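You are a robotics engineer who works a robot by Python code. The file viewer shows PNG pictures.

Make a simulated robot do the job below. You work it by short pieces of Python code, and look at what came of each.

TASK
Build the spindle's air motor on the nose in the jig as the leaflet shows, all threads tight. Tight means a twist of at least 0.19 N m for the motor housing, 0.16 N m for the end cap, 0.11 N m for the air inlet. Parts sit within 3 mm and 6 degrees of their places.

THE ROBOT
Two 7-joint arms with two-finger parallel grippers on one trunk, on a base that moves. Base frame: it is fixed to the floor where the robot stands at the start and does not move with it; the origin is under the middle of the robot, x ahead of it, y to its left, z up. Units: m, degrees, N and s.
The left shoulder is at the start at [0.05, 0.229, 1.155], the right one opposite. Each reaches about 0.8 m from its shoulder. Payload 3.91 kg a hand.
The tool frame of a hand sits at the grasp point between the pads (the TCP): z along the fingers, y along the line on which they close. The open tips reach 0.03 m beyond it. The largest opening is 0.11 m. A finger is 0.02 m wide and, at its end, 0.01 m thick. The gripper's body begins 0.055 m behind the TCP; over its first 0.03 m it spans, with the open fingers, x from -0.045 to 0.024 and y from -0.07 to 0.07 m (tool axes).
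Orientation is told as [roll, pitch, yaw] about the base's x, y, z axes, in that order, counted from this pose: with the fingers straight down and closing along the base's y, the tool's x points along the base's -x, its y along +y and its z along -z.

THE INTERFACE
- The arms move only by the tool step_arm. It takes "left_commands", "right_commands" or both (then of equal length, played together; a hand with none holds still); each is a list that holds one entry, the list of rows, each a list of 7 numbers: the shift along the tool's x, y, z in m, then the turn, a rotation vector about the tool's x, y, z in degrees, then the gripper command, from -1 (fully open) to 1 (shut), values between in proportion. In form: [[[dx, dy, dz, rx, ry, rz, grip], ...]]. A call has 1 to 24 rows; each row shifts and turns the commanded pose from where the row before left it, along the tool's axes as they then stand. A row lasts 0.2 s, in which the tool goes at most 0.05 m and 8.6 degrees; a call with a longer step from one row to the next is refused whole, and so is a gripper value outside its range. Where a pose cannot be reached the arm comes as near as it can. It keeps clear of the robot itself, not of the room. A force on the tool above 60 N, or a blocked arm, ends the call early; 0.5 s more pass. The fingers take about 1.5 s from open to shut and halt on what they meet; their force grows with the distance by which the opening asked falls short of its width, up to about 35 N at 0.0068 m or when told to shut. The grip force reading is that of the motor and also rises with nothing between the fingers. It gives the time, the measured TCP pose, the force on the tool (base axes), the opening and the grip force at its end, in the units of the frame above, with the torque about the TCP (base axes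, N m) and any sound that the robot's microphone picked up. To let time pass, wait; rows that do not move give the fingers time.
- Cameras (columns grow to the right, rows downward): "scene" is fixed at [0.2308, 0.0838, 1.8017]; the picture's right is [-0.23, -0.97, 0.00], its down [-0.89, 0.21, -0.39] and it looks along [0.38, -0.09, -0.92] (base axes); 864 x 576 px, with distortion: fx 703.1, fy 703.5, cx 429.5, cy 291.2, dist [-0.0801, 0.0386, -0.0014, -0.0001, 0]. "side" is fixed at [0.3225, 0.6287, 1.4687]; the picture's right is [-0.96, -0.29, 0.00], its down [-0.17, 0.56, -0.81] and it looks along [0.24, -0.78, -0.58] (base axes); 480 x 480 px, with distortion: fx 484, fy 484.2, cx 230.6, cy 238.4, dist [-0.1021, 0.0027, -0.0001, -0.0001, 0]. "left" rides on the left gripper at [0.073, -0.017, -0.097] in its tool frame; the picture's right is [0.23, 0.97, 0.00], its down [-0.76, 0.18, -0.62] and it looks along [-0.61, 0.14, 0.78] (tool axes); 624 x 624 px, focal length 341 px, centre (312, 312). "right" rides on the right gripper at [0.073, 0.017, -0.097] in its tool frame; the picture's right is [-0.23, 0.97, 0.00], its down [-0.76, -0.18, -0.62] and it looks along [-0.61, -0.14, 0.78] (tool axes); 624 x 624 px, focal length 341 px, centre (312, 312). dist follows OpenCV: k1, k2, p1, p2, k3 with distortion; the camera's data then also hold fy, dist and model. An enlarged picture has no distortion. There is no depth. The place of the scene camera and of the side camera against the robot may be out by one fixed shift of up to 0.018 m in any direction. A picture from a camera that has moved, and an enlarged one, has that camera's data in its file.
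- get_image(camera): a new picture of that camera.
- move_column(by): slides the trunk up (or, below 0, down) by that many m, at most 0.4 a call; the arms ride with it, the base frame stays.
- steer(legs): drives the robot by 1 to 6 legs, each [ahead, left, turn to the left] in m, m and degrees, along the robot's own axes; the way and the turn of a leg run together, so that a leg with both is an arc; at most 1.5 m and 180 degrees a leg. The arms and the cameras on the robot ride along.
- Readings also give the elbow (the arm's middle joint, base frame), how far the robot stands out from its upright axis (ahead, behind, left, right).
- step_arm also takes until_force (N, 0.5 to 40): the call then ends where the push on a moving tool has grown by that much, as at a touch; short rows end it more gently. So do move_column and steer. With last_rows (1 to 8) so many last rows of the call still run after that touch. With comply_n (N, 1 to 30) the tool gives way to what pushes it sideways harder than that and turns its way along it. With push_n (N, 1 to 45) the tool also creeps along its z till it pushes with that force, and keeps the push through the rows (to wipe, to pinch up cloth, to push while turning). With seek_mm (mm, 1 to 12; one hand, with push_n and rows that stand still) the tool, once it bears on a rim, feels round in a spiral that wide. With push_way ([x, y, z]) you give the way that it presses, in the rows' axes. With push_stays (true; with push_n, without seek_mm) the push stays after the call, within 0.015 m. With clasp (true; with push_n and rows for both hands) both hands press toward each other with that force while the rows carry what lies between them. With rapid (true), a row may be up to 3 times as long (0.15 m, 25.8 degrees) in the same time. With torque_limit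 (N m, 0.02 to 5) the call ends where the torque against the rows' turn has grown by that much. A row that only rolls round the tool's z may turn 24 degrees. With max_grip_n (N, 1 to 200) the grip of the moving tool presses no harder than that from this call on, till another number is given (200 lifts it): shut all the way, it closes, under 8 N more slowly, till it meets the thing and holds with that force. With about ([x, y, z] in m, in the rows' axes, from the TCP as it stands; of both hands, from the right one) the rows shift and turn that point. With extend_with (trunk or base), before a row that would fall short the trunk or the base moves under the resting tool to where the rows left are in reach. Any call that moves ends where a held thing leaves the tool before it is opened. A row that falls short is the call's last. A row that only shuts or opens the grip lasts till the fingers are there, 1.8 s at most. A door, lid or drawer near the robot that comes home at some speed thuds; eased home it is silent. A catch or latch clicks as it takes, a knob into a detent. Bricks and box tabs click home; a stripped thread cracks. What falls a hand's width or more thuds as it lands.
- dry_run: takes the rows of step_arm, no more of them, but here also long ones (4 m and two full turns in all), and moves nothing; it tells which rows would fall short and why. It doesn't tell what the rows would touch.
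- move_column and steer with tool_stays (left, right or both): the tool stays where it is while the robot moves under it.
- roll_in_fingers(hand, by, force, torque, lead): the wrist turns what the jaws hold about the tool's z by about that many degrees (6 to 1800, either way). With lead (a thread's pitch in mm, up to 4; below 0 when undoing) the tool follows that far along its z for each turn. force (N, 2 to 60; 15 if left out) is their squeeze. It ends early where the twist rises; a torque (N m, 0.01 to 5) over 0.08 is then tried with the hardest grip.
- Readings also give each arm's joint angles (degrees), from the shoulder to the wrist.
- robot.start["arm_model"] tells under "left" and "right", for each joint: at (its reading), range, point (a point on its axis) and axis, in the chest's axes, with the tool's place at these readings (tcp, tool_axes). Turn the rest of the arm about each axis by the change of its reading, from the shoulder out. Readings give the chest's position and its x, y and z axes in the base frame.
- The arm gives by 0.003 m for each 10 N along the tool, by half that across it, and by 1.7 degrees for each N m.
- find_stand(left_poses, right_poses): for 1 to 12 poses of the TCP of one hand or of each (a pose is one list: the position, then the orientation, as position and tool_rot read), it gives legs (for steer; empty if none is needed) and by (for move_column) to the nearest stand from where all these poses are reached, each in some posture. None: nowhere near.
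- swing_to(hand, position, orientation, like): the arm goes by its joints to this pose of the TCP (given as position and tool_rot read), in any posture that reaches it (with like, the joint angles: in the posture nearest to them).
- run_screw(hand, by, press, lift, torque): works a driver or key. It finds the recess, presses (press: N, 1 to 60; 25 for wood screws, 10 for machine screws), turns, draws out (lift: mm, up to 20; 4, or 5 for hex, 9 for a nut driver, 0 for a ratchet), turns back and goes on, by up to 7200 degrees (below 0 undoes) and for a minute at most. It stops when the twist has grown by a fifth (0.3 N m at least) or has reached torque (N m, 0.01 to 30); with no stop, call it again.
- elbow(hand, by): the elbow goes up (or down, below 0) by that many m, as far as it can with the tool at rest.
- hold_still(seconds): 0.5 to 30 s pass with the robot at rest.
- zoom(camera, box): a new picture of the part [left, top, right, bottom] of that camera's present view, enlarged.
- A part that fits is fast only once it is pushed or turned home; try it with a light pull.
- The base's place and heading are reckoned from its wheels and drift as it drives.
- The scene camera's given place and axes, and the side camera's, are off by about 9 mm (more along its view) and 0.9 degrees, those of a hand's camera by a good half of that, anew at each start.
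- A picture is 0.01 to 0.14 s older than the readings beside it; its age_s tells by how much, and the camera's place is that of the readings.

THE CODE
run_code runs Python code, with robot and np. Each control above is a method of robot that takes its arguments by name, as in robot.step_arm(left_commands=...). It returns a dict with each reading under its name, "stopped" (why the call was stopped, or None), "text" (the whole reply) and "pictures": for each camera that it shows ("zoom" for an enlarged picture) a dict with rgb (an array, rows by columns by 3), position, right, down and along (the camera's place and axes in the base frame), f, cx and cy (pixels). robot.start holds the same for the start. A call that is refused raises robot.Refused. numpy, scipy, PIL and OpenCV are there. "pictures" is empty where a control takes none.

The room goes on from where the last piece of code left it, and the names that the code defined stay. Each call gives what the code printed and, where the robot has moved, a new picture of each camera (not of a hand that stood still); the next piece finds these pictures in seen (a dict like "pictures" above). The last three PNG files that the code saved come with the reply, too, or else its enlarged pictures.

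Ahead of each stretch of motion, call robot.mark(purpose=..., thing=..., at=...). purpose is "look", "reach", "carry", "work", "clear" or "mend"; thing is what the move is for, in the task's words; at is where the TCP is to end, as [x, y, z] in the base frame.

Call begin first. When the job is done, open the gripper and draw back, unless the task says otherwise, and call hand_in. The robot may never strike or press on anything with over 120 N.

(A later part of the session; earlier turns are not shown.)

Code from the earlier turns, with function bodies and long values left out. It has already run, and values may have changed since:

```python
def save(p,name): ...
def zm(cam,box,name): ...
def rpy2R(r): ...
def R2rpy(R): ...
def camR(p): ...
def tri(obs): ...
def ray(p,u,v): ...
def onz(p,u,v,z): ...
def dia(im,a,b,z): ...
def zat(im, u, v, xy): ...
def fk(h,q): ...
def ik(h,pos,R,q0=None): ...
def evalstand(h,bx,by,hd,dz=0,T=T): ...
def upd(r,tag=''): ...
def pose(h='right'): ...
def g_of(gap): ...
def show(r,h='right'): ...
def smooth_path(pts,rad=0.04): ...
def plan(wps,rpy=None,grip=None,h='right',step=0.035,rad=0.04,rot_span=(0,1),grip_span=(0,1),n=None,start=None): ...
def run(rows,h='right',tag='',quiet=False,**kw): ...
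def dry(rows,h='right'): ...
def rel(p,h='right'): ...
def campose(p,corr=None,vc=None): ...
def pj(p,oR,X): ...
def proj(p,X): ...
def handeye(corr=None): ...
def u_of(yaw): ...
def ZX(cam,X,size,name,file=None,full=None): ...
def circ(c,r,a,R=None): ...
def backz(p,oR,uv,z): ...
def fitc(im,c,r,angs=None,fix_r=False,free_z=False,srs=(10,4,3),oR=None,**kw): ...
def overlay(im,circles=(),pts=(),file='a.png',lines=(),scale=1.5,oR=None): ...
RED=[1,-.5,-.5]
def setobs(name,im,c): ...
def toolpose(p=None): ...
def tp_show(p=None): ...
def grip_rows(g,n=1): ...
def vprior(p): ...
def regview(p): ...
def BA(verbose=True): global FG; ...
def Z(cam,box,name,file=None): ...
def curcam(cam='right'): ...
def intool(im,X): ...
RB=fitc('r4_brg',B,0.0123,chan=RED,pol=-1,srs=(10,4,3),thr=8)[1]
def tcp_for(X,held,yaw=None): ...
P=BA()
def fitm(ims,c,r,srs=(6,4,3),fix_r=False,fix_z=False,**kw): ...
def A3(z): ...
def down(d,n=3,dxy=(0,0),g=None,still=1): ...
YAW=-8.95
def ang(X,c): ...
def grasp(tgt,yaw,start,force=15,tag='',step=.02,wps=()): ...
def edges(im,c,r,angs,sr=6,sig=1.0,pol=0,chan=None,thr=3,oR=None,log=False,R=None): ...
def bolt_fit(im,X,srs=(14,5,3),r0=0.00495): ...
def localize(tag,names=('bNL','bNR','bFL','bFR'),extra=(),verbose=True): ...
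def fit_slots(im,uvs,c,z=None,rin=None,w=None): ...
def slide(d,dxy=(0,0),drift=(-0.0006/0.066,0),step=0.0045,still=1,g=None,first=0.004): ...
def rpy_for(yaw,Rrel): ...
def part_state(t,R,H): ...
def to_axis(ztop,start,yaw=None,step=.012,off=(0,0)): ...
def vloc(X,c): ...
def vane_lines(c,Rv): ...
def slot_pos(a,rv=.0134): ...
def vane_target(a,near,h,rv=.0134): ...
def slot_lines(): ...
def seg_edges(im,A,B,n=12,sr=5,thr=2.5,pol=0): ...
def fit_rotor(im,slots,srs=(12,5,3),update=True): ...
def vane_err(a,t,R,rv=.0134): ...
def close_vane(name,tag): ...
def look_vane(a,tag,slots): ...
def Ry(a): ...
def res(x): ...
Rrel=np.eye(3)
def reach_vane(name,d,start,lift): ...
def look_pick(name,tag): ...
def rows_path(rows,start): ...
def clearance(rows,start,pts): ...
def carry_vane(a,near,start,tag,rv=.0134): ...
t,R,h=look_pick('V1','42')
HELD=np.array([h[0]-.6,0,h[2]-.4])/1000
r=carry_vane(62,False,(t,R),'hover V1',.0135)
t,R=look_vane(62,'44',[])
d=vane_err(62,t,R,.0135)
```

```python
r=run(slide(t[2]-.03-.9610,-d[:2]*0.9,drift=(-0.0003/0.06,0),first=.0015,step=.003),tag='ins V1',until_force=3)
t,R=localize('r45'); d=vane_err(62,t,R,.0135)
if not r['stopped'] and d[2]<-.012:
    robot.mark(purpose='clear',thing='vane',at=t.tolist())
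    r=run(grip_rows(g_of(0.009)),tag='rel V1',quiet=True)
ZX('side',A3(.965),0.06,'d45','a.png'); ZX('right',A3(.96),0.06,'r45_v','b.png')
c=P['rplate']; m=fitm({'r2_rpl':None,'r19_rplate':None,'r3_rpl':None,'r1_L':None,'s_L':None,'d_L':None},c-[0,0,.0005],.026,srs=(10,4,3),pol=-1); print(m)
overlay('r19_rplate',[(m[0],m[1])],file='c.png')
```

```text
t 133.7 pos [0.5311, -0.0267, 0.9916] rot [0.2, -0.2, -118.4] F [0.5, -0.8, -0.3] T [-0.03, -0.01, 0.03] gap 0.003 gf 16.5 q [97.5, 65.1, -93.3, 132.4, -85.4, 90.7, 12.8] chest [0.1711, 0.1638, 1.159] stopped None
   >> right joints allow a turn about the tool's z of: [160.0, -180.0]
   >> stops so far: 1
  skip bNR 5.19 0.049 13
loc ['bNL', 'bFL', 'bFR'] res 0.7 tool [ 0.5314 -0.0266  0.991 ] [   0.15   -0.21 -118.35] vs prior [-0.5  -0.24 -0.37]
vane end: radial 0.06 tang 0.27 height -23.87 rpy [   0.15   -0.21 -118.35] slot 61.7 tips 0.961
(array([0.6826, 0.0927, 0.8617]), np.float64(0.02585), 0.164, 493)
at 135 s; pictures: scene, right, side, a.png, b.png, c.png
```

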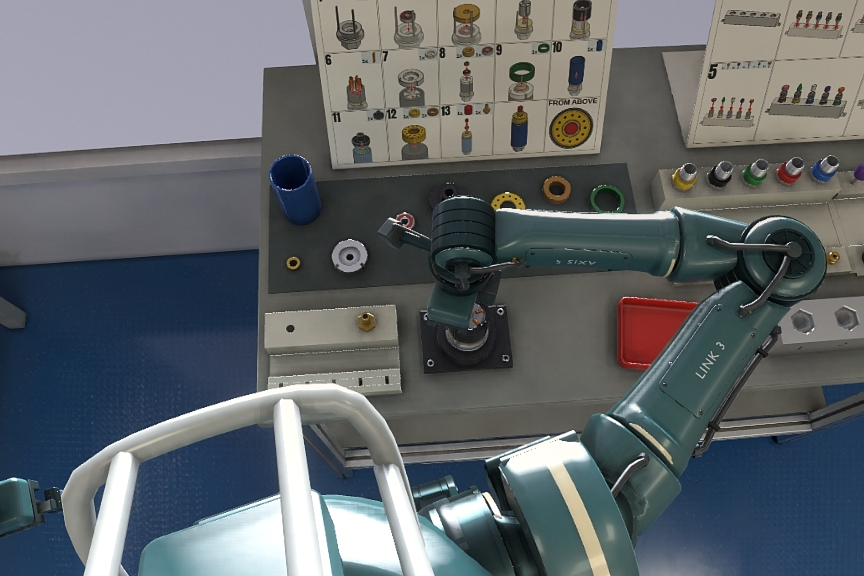

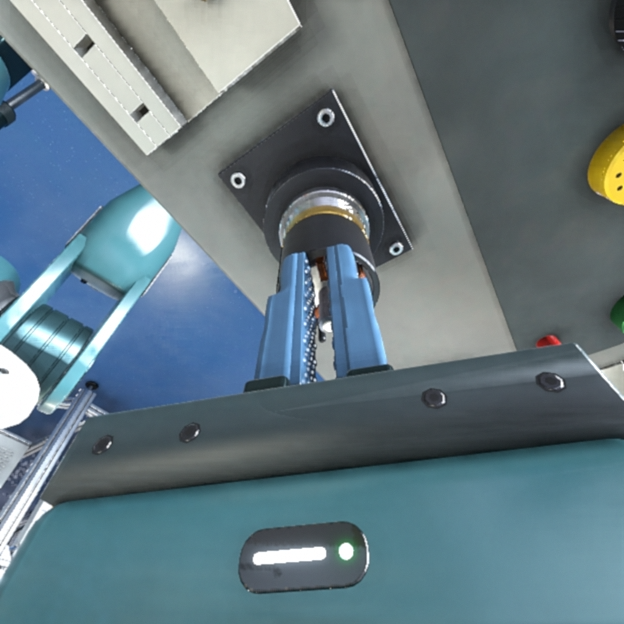

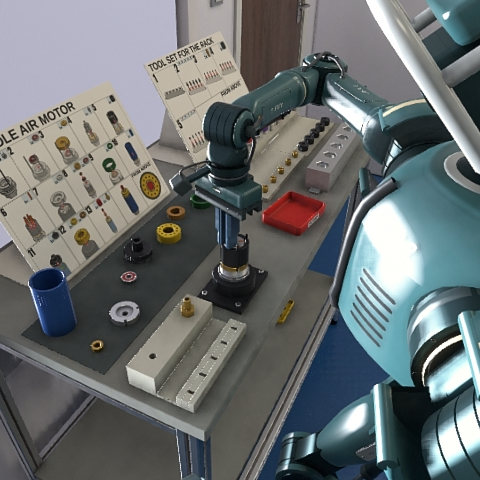

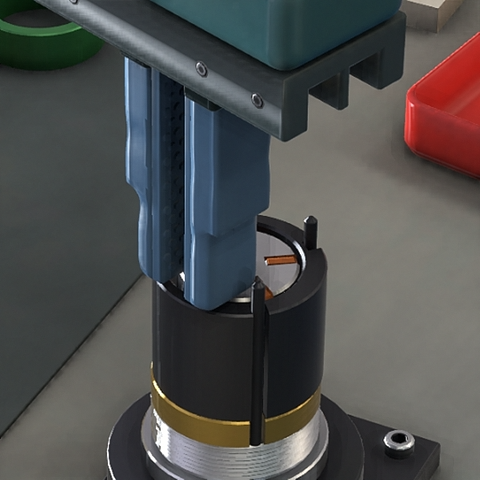

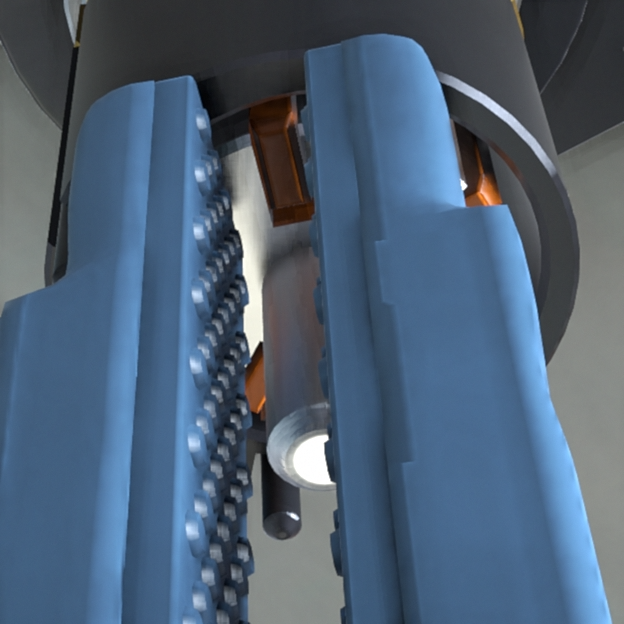

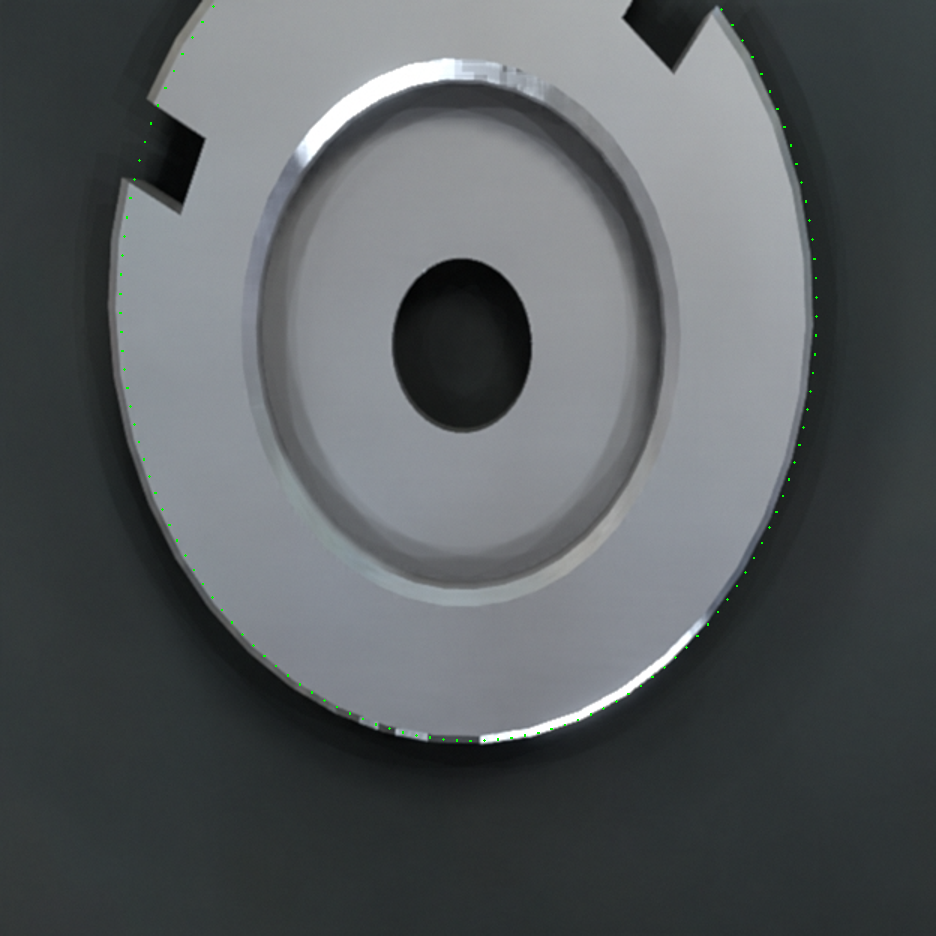

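```python
c=np.array([.6825,.0926,.8622])
pts=[onz('r2_rpl',u/1.5,v/1.5,c[2]) for u,v in [(307,323),(263,377),(714,237),(745,276)]]
cc=fitc('r2_rpl',c-[0,0,.0006],.026,srs=(10,4,3),pol=-1,fix_r=True)[0]
print([(round(ang(X,cc),1),round(np.linalg.norm((X-cc)[:2])*1000,1)) for X in pts]); yaw_r=np.mean([ang(X,cc) for X in pts])-180; print(yaw_r)
def reach(tgt,yaw,gap,start,lift,thing,above=.06,step=.024,mid=(),rot_span=(.13,.8),grip_span=(.2,.7)):
    tgt=np.array(tgt); robot.mark(purpose='reach',thing=thing,at=tgt.tolist())
    rows=plan([start[0]+lift,*mid,tgt+[0,0,above],tgt],rpy=[0,0,yaw],grip=g_of(gap),start=start,step=step,rad=.03,grip_span=grip_span,rot_span=rot_span)
    rows=(rows+grip_rows(g_of(gap)))[:24]
    t_=robot.dry_run(right_commands=[rows])['text']
    if 'every row' not in t_: print(t_); return None
    return run(rows,tag='at '+thing)
r=reach([c[0]+.0005,c[1],.8845],yaw_r,.068,(t,R),[.003,.005,.045],'silver rear plate',above=.085,rot_span=(.12,.85))
tp_show(); ZX('right',c,0.075,'r46_rpl','a.png'); ZX('scene',A3(.955),0.06,'s46','b.png'); ZX('side',A3(.95),0.06,'d46','c.png')
c2,_,e,n=fitc('r46_rpl',c-[0,0,.0006],.026,srs=(15,5,3),pol=-1,free_z=True); print(c2,e,n,intool('r46_rpl',c2))
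```

```text
[(np.float64(213.8), np.float64(21.6)), (np.float64(226.1), np.float64(21.6)), (np.float64(126.1), np.float64(21.6)), (np.float64(113.9), np.float64(21.7))]
-9.996048814345613
t 139.9 pos [0.6842, 0.092, 0.8842] rot [0.1, 0.2, -10.2] F [0.4, 0.2, -0.8] T [-0.02, 0.0, -0.02] gap 0.0683 gf 0.1 q [83.2, 31.3, -96.0, 88.0, -95.4, 80.2, -105.2] chest [0.173, 0.1624, 1.1619] stopped None
   >> right joints allow a turn about the tool's z of: [280.0, -60.0]
   >> stops so far: 1
camtool [0.6838 0.0928 0.8844] [  0.16   0.2  -10.19]
[0.683  0.0923 0.8625] 0.036 105 [ 0.66 -0.69 21.9 ]
at 140 s; pictures: scene, right, side, a.png, b.png, c.png
```

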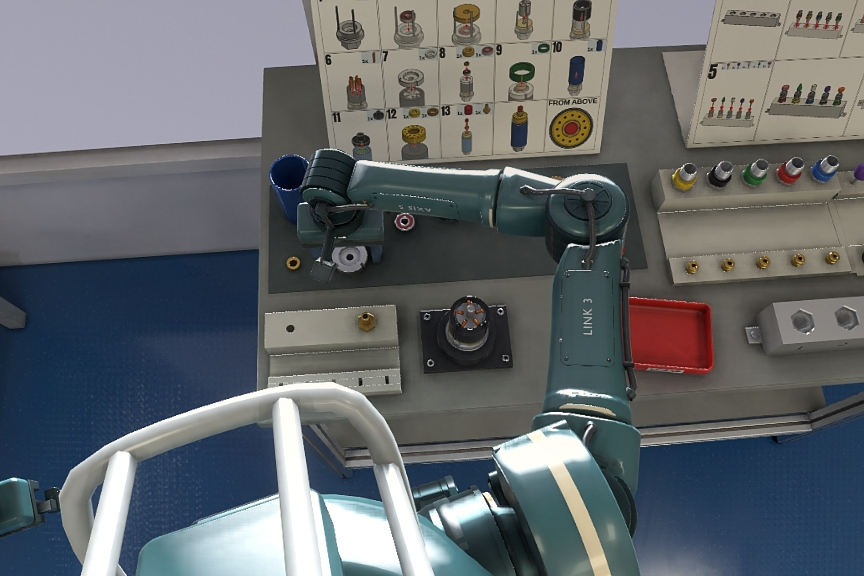

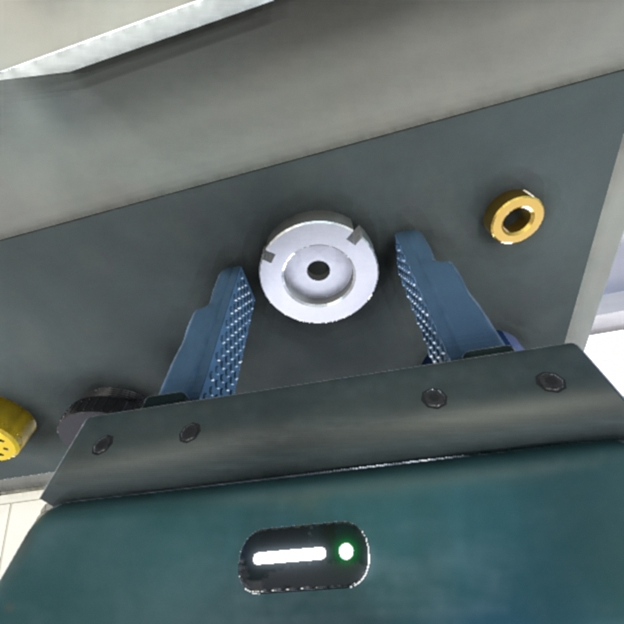

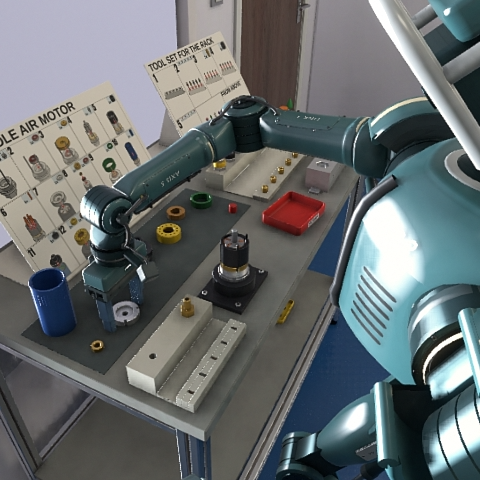

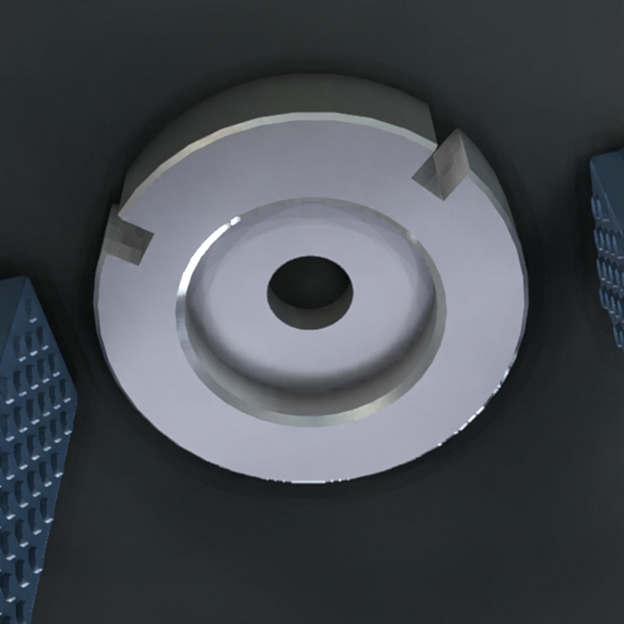

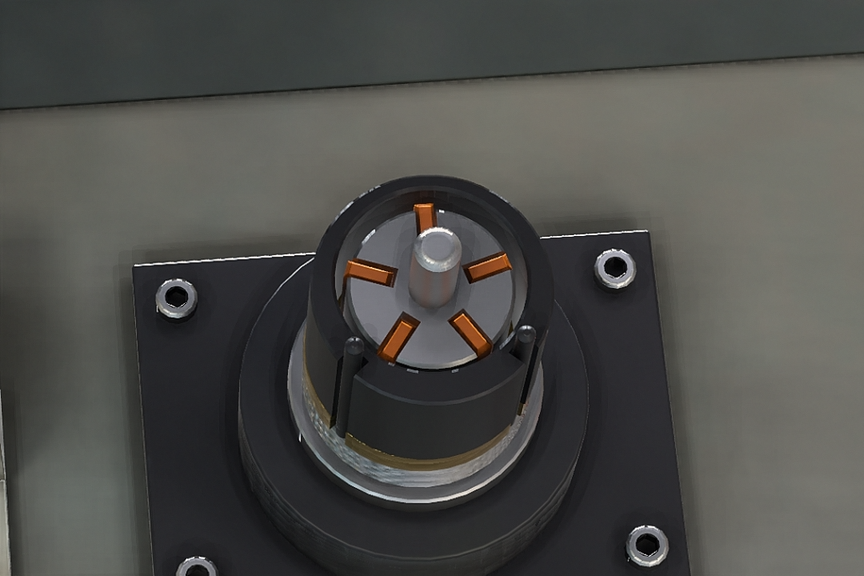

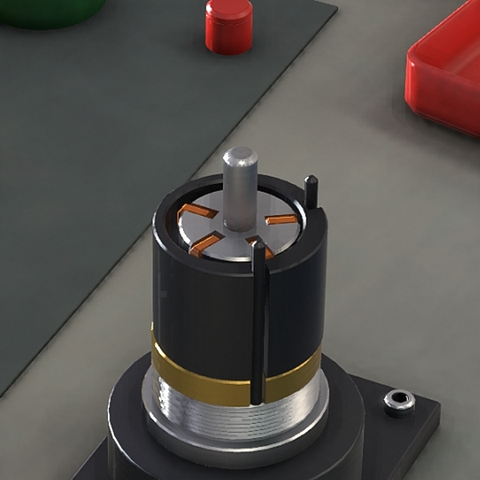

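```python
r=run(grip_rows(1),tag='close rpl',max_grip_n=15); t,R=tp_show()
ZX('right',c2,0.075,'r47_rpl','a.png'); ZX('right',P['spacer'],.04,'r47_spacer')
c2,_,e,n=fitc('r47_rpl',c2,.026,srs=(10,4,3),pol=-1,free_z=True); print(c2,e,n,intool('r47_rpl',c2))
print('hole',fitc('r47_rpl',c2-[0,0,.0065],.0053,srs=(15,4,3),pol=1), 'pocket',fitc('r47_rpl',c2+[0,0,.0005],.0163,srs=(6,3,3)))
```

```text
t 141.1 pos [0.683, 0.0925, 0.8849] rot [0.1, 0.2, -9.9] F [1.2, -0.3, -0.2] T [-0.04, 0.02, 0.02] gap 0.051 gf 13.4 q [83.2, 31.3, -96.0, 88.2, -95.4, 80.3, -105.4] chest [0.173, 0.1624, 1.1619] stopped None
   >> right joints allow a turn about the tool's z of: [280.0, -60.0]
   >> stops so far: 1
camtool [0.6834 0.0925 0.8844] [ 0.14  0.22 -9.81]
[0.6834 0.0926 0.8622] 0.048 97 [-0.04  0.04 22.22]
hole (array([0.6841, 0.0923, 0.8557]), np.float64(0.005372342221149148), 0.008, 120) pocket (array([0.6835, 0.0925, 0.8627]), np.float64(0.01623456446103498), 0.023, 113)
at 141 s; pictures: scene, right, side, a.png
```

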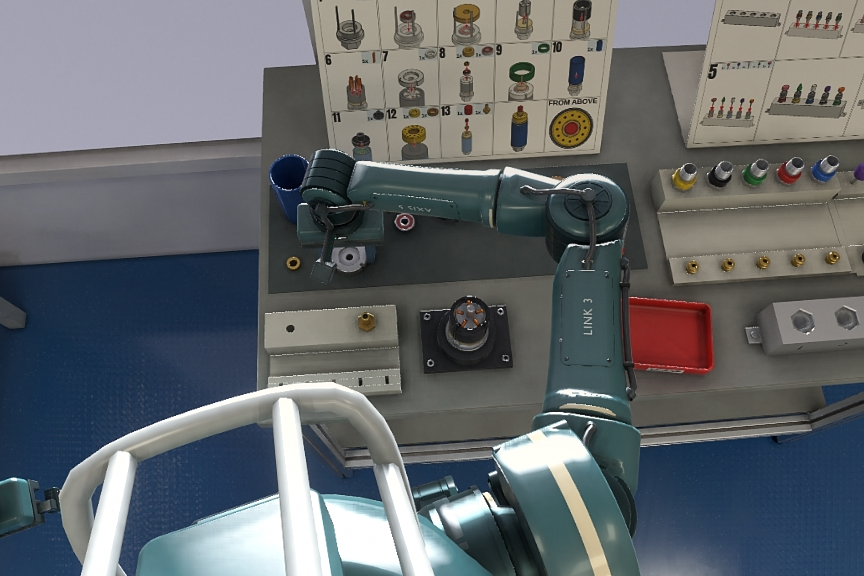

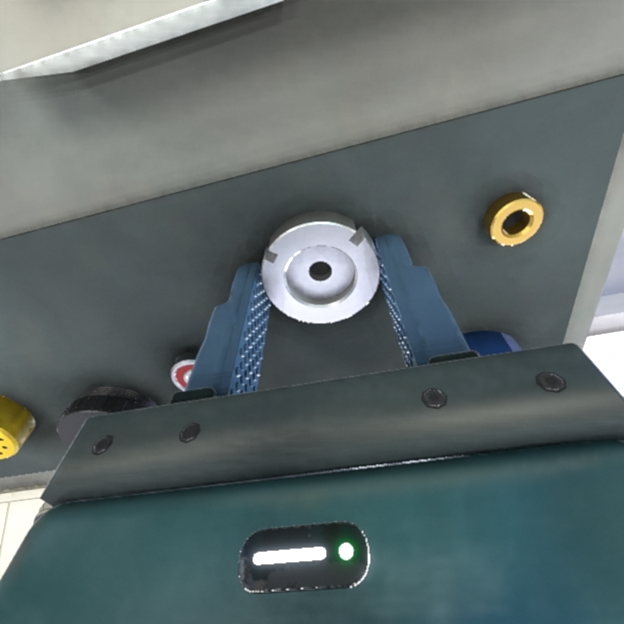

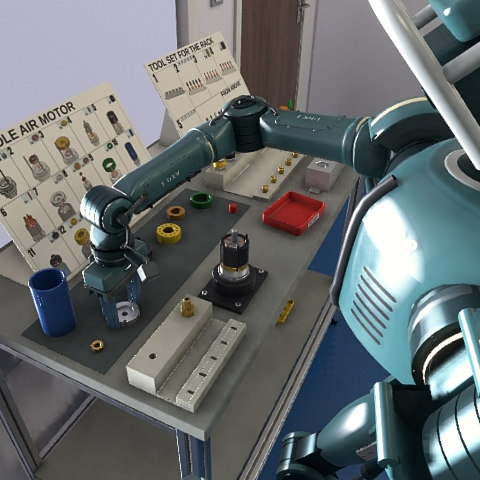

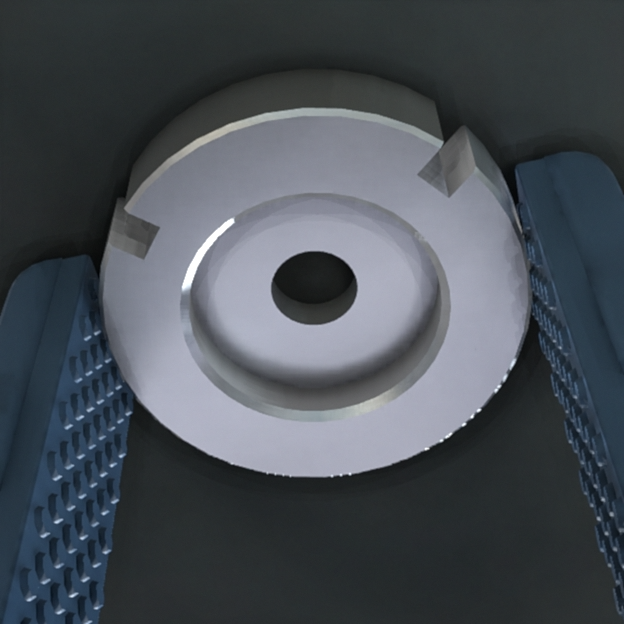

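```python
c2[2]+=.0005
pts=[onz('r47_rpl',u,v,c2[2]) for u,v in [(160,228),(143,259),(418,174),(450,197)]]
print([(round(ang(X,c2),1),round(np.linalg.norm((X-c2)[:2])*1000,1)) for X in pts])
t,R=toolpose('r47_rpl'); dyaw=np.mean([ang(X,c2) for X in pts])-180-R2rpy(R)[2]; print('dyaw',dyaw)
def hold(t,R,c,dyaw=0):
    global HELD,Rrel
    HELD=R.T@(np.array(c)-t); Rrel=R.T@rpy2R([0,0,R2rpy(R)[2]+dyaw]); print('held',HELD*1000)
def carry(start,H,rad_,zbot,thing,zfinal,yaw=None,lift=(0,0,.06),over=.018,step=.024,mid=None,rot_span=(.1,.85),off=(0,0)):
    rp=rpy_for(YAW if yaw is None else yaw,Rrel); tgt=A3(zbot+H)+[*off,0]-rpy2R(rp)@HELD; t0=start[0]
    robot.mark(purpose='carry',thing=thing,at=(tgt-[0,0,zbot-zfinal]).tolist())
    apex=tgt+[0,0,over]; dxy=(t0-tgt)*[1,1,0]; L=np.linalg.norm(dxy)
    wps=[t0+lift]+([apex+dxy/L*min(.085,L*.55)] if mid is None else list(mid))+[apex,tgt]
    rows=plan(wps,rpy=rp,start=start,step=step,rad=.04,rot_span=rot_span); rows=(rows+grip_rows(1))[:24]
    pts=[HELD+np.array([rad_*np.cos(a)*k,rad_*np.sin(a)*k,H]) for a in np.arange(0,6.28,.52) for k in(1,.5,0)]
    print('clear',clearance(rows,start,pts))
    t_=robot.dry_run(right_commands=[rows])['text']
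    if 'every row' not in t_: print(t_); return None
    return run(rows,tag='hover '+thing)
hold(t,R,c2,dyaw)
r=carry((t,R),.012,.026,.9855,'silver rear plate onto the shaft and pins',.9567)
t,R=localize('r48'); ct,cb=part_state(t,R,.012)
ZX('right',ct,0.075,'r48_rpl','a.png'); ZX('side',A3(.975),0.06,'d48')
c3,_,e,n=fitc('r48_rpl',ct-[0,0,.0005],.026,srs=(8,4,3),pol=-1,free_z=True); print(c3,e,n,intool('r48_rpl',c3))
overlay('d48',[(ct-[0,0,.0005],.026),(cb,.026)],[circ(cb,.026,[a])[0] for a in (121.05-5.2,121.05+5.2)]+[P['pinL']],file='b.png',scale=2.2)
print('shaft top',fitm({'s46':None,'d46':np.arange(0,360,6)},A3(.979),.005,pol=-1),'cyl',fitm({'s46':None,'d46':None},A3(.956),.026))
```

```text
[(np.float64(213.9), np.float64(21.5)), (np.float64(226.2), np.float64(21.6)), (np.float64(126.1), np.float64(21.5)), (np.float64(113.5), np.float64(21.6))]
dyaw -0.25403234088237703
held [-0.0422  0.0374 21.7185]
clear {'shaft': 4.3, 'pinL': 18.8, 'pinR': 18.9, 'stack': 28.7, 'inlet': 54.7}
t 144.6 pos [0.5208, -0.0431, 1.0194] rot [0.3, -0.1, -8.9] F [1.5, -0.3, -0.6] T [0.0, -0.03, 0.02] gap 0.0509 gf 14.0 q [100.1, 69.1, -87.8, 133.7, -79.3, 95.6, -98.7] chest [0.1718, 0.1637, 1.1522] stopped None
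   >> right joints allow a turn about the tool's z of: [270.0, -70.0]
   >> stops so far: 1
loc ['bNL', 'bNR', 'bFL', 'bFR'] res 0.5 tool [ 0.5212 -0.0428  1.0192] [ 0.33 -0.05 -8.87] vs prior [ 0.27  0.05 -0.3 ]
  top [ -1.7    0.13 997.44] bottom [ -1.64   0.16 985.44] rpy [ 0.19 -0.27 -9.12]
[ 0.5211 -0.0426  0.9973] 0.061 96 [ 0.13  0.1  21.85]
shaft top (array([ 0.5228, -0.0428,  0.9793]), np.float64(0.00493), 0.043, 144) cyl (array([ 0.5227, -0.0422,  0.9564]), np.float64(0.02598), 0.124, 164)
at 145 s; pictures: scene, right, side, a.png, b.png
```

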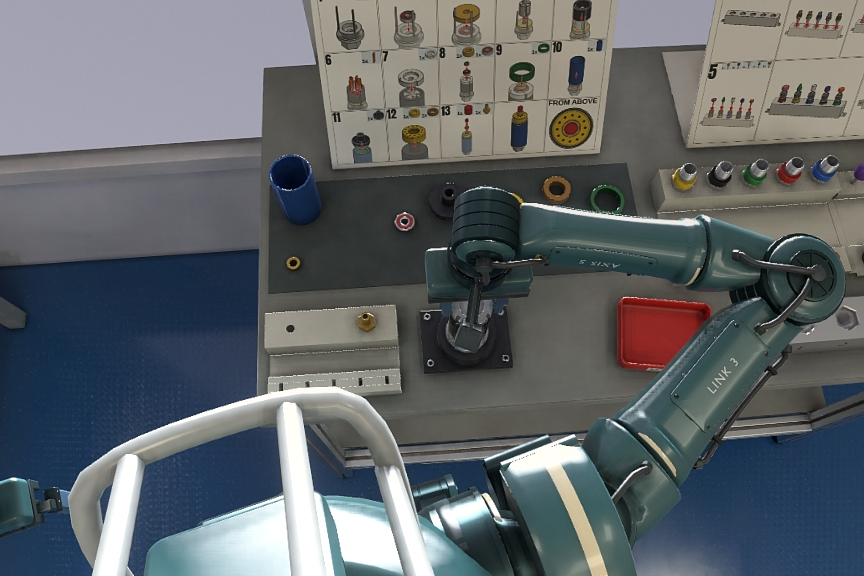

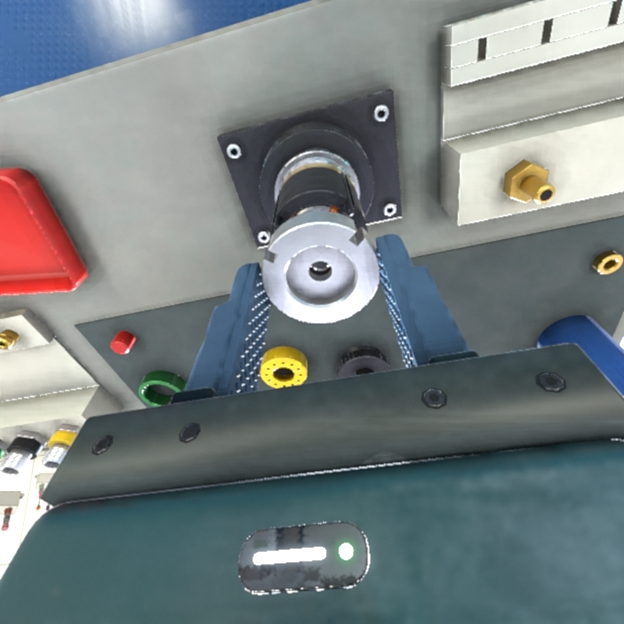

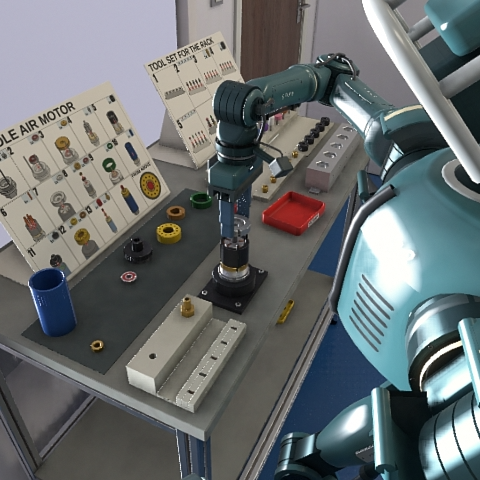

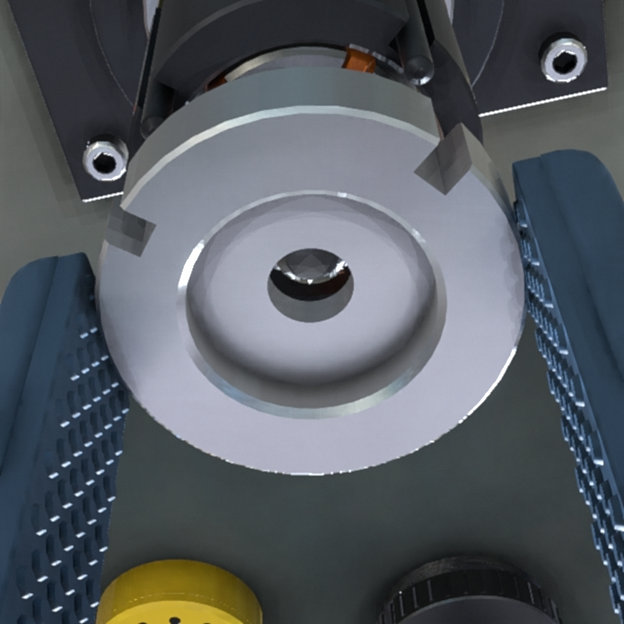

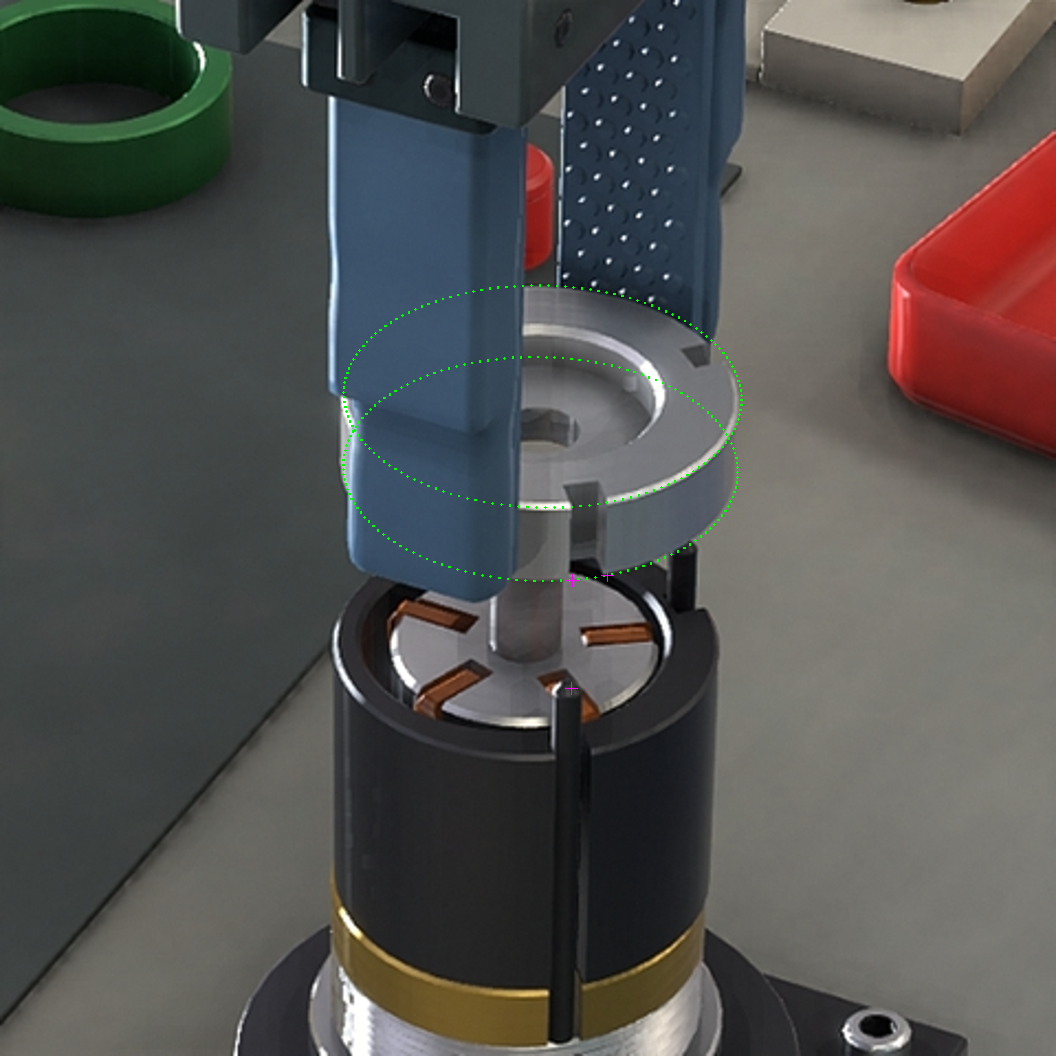

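```python
r=run(slide(0.031,(0.0016,-0.0001),drift=(-0.0008/0.06,0),first=.001,step=.003),tag='ins rpl',until_force=4)
t,R=localize('r49'); ct,cb=part_state(t,R,.012)
ZX('right',ct,0.075,'r49_rpl','a.png'); ZX('side',A3(.96),0.06,'d49','b.png')
```

```text
t 147.5 pos [0.5218, -0.0425, 0.9902] rot [0.3, -0.1, -8.8] F [-0.6, 0.6, 0.4] T [-0.04, -0.01, 0.03] gap 0.0509 gf 13.6 q [96.0, 69.5, -89.8, 134.3, -84.5, 92.4, -99.0] chest [0.1718, 0.1639, 1.1522] stopped stopped in row 12 (right hand): the force on the tool changed by as much as was asked; the commanded pose now lies on the row's line, as far along as the tool got
   >> right joints allow a turn about the tool's z of: [270.0, -70.0]
   >> stops so far: 1
   >> stopped in row 12 (right hand): the force on the tool changed by as much as was asked; the commanded pose now lies on the row's line, as far along as the tool got
loc ['bNL', 'bNR', 'bFL', 'bFR'] res 0.6 tool [ 0.523  -0.0426  0.9903] [ 0.31 -0.12 -8.79] vs prior [-0.04 -0.22  0.18]
  top [  0.08   0.33 968.59] bottom [  0.16   0.36 956.59] rpy [ 0.18 -0.34 -9.04]
at 148 s; pictures: scene, right, side, a.png, b.png
```

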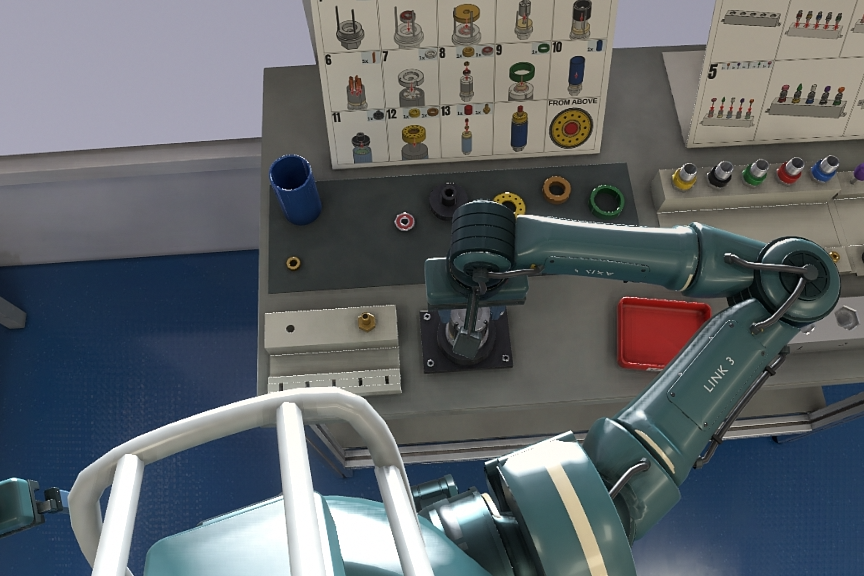

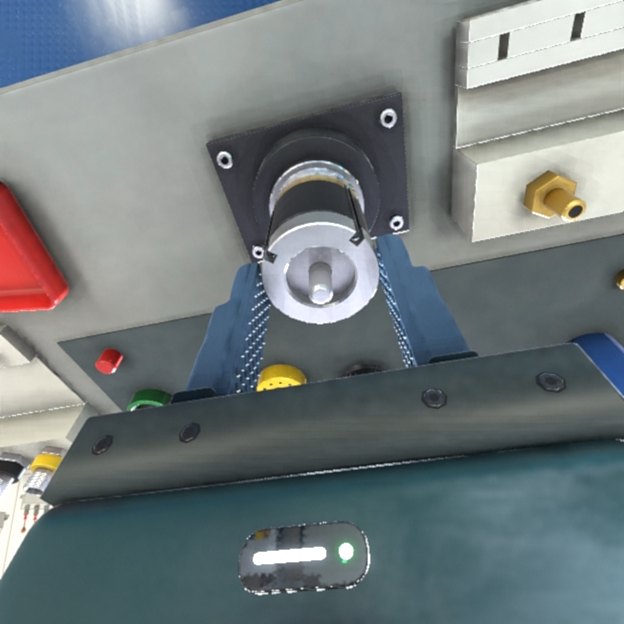

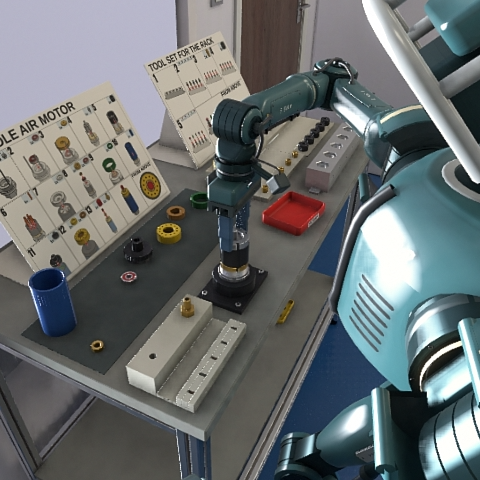

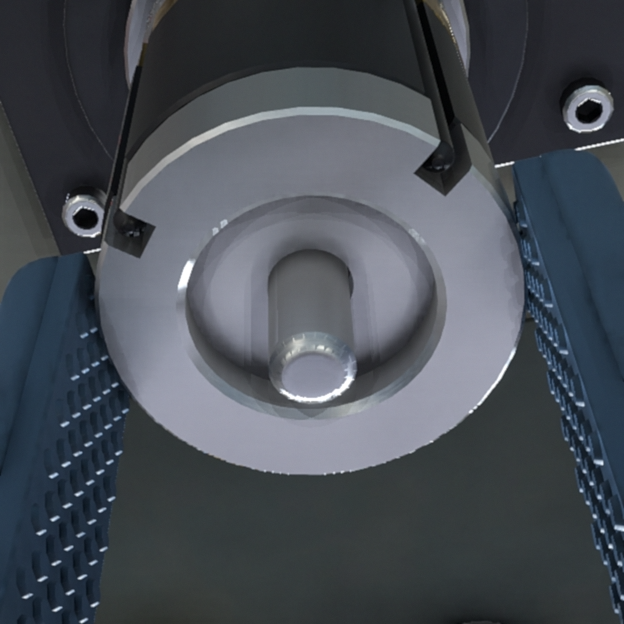

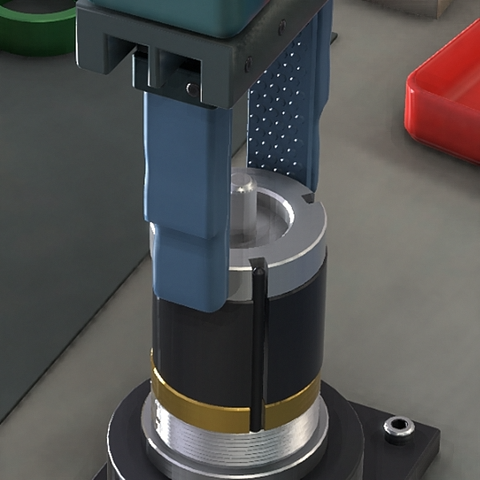

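```python
robot.mark(purpose='clear',thing='silver rear plate',at=t.tolist())
r=run(grip_rows(g_of(0.060)),tag='rel rpl',quiet=True)
c=P['brgF']
r=reach([c[0],c[1],.8832],YAW,.041,(t,R),[.002,0,.05],'second bearing',above=.075,grip_span=(.25,.7))
tp_show(); ZX('right',c,0.06,'r50_brg','a.png'); ZX('scene',A3(.965),0.06,'s50','b.png'); ZX('side',A3(.96),0.06,'d50','c.png')
c2,_,e,n=fitc('r50_brg',c,RB,chan=RED,pol=-1,srs=(25,6,3),thr=8,free_z=True); print(c2,e,n,intool('r50_brg',c2))
```

```text
t 151.9 pos [0.7201, 0.0007, 0.8828] rot [0.1, -0.3, -8.7] F [0.6, 1.1, 0.0] T [0.01, -0.02, -0.02] gap 0.0407 gf 0.0 q [83.8, 41.4, -94.5, 84.5, -94.1, 80.9, -120.4] chest [0.1725, 0.1643, 1.1488] stopped None
   >> right joints allow a turn about the tool's z of: [290.0, -50.0]
   >> stops so far: 1
camtool [0.7206 0.0009 0.8822] [ 0.03 -0.24 -8.74]
[0.7206 0.0012 0.8589] 0.028 120 [ 0.2   0.32 23.31]
at 152 s; pictures: scene, right, side, a.png, b.png, c.png
```

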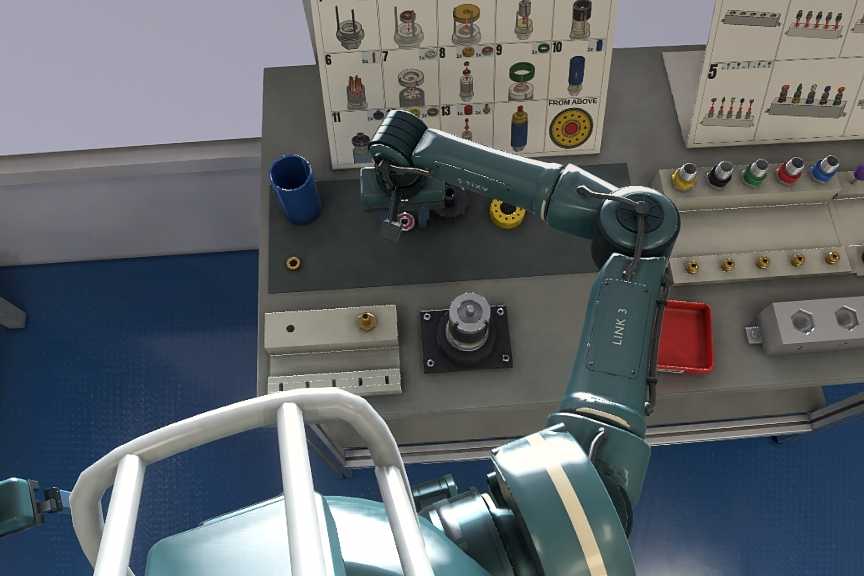

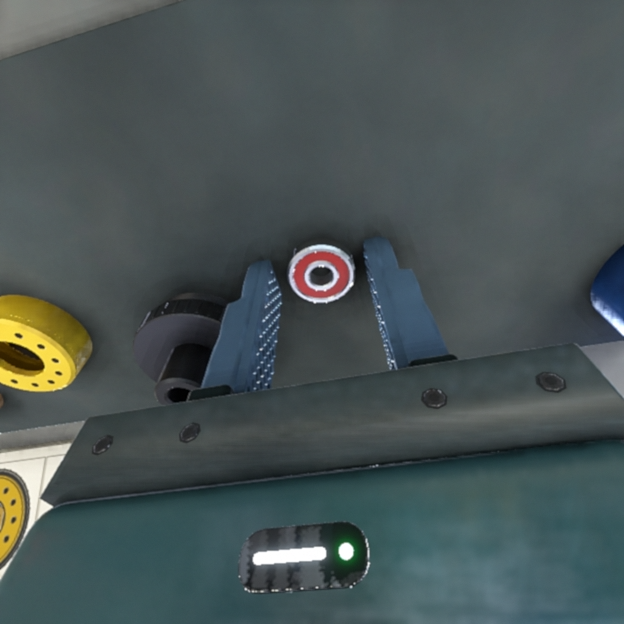

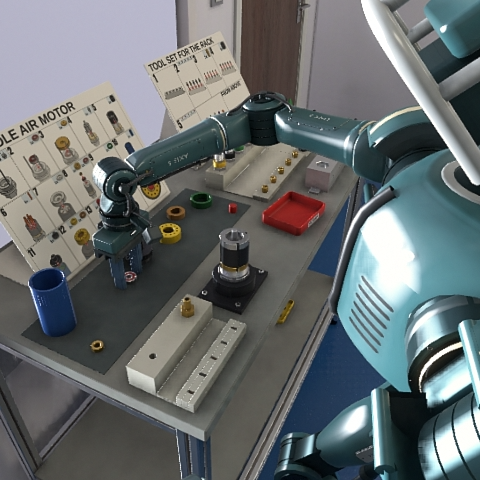

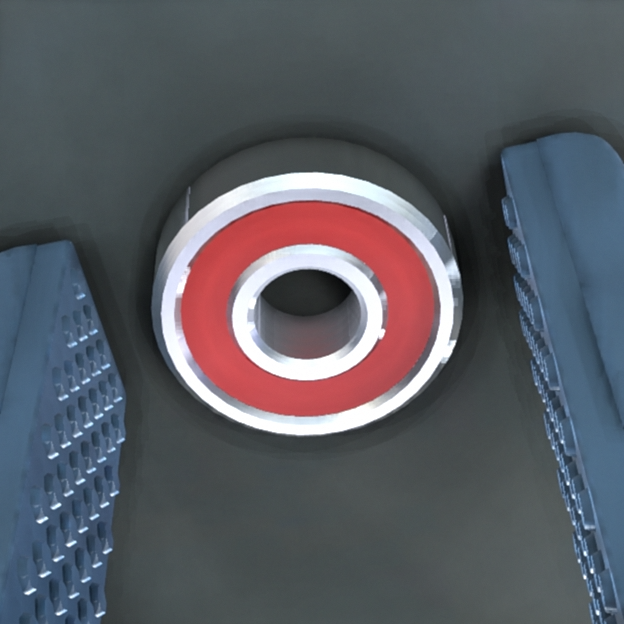

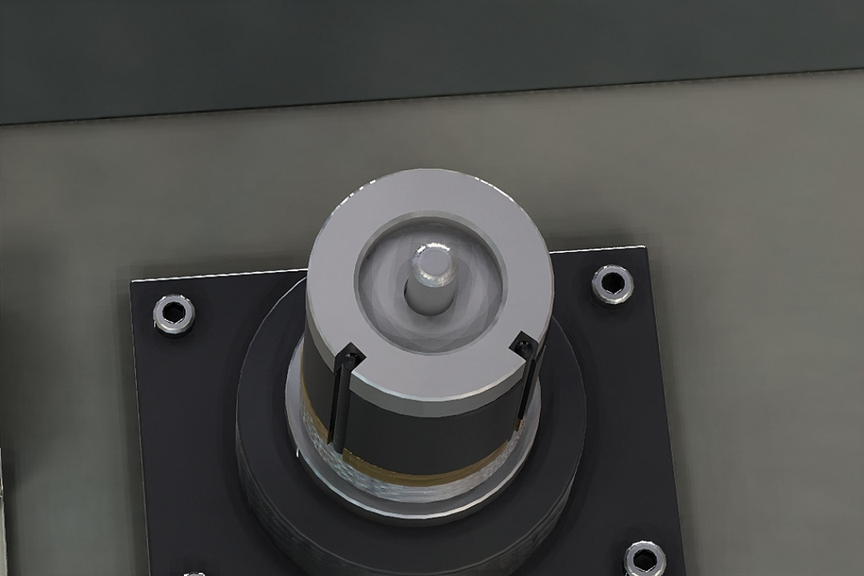

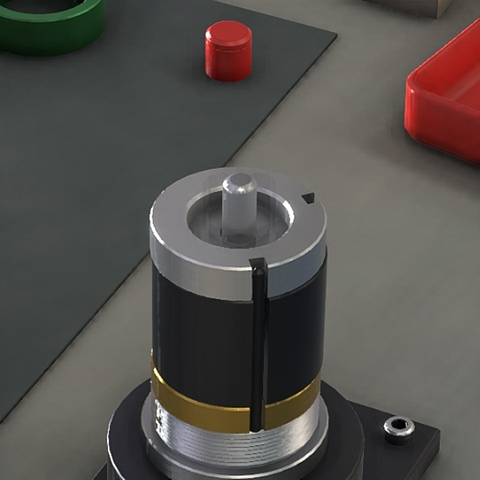

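```python
print('rplate',fitm({'s50':None,'d50':None},A3(.968),.026),'shaft',fitm({'s50':None,'d50':np.arange(0,360,6)},A3(.979),.005,pol=-1))
r=run(grip_rows(1),tag='close brgF',max_grip_n=15); t,R=tp_show()
ZX('right',c,0.06,'r51_brg'); c2,_,e,n=fitc('r51_brg',c2,RB,chan=RED,pol=-1,srs=(15,6,3),thr=8,free_z=True); print(c2,e,n)
if r['right_finger_gap']>.027:
    hold(t,R,c2)
    r=carry((t,R),.009,.015,.9855,'second bearing onto the shaft',.963,off=(.0008,0))
    t,R=localize('r52'); ct,cb=part_state(t,R,.009)
    ZX('right',ct,0.07,'r52_brg','a.png'); print(intool('r52_brg',fitc('r52_brg',ct,RB,chan=RED,pol=-1,srs=(10,4,3),thr=8,free_z=True)[0]))
```

```text
rplate (array([ 0.5228, -0.0424,  0.9684]), np.float64(0.02601), 0.083, 209) shaft (array([ 0.5229, -0.0428,  0.9792]), np.float64(0.00485), 0.044, 118)
t 153.2 pos [0.7202, 0.0008, 0.8827] rot [0.1, -0.3, -8.7] F [0.3, -0.1, -0.6] T [-0.01, 0.0, 0.02] gap 0.0294 gf 13.0 q [83.7, 41.3, -94.4, 84.4, -94.2, 80.9, -120.4] chest [0.1726, 0.1643, 1.1488] stopped None
   >> right joints allow a turn about the tool's z of: [290.0, -50.0]
   >> stops so far: 1
camtool [0.7207 0.001  0.8822] [ 0.04 -0.24 -8.74]
[0.7206 0.001  0.8589] 0.03 118
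held [ 0.1848 -0.0068 23.3037]
clear {'shaft': 4.3, 'pinL': 20.1, 'pinR': 20.3, 'stack': 28.7, 'inlet': 116.1}
t 156.6 pos [0.5241, -0.0412, 1.0198] rot [0.0, 0.1, -9.3] F [0.1, 0.1, -0.6] T [-0.02, -0.02, -0.01] gap 0.0294 gf 14.1 q [98.2, 68.4, -86.3, 132.9, -79.9, 96.3, -98.3] chest [0.1728, 0.1646, 1.1542] stopped None
   >> right joints allow a turn about the tool's z of: [270.0, -70.0]
   >> stops so far: 1
loc ['bNL', 'bNR', 'bFL', 'bFR'] res 0.4 tool [ 0.5241 -0.0416  1.0196] [-0.02  0.15 -9.27] vs prior [ 0.06 -0.14 -0.51]
  top [  0.84   1.26 996.27] bottom [  0.78   1.26 987.27] rpy [-0.06  0.39 -9.27]
[-0.26 -0.07 23.93]
at 157 s; pictures: scene, right, side, a.png
```

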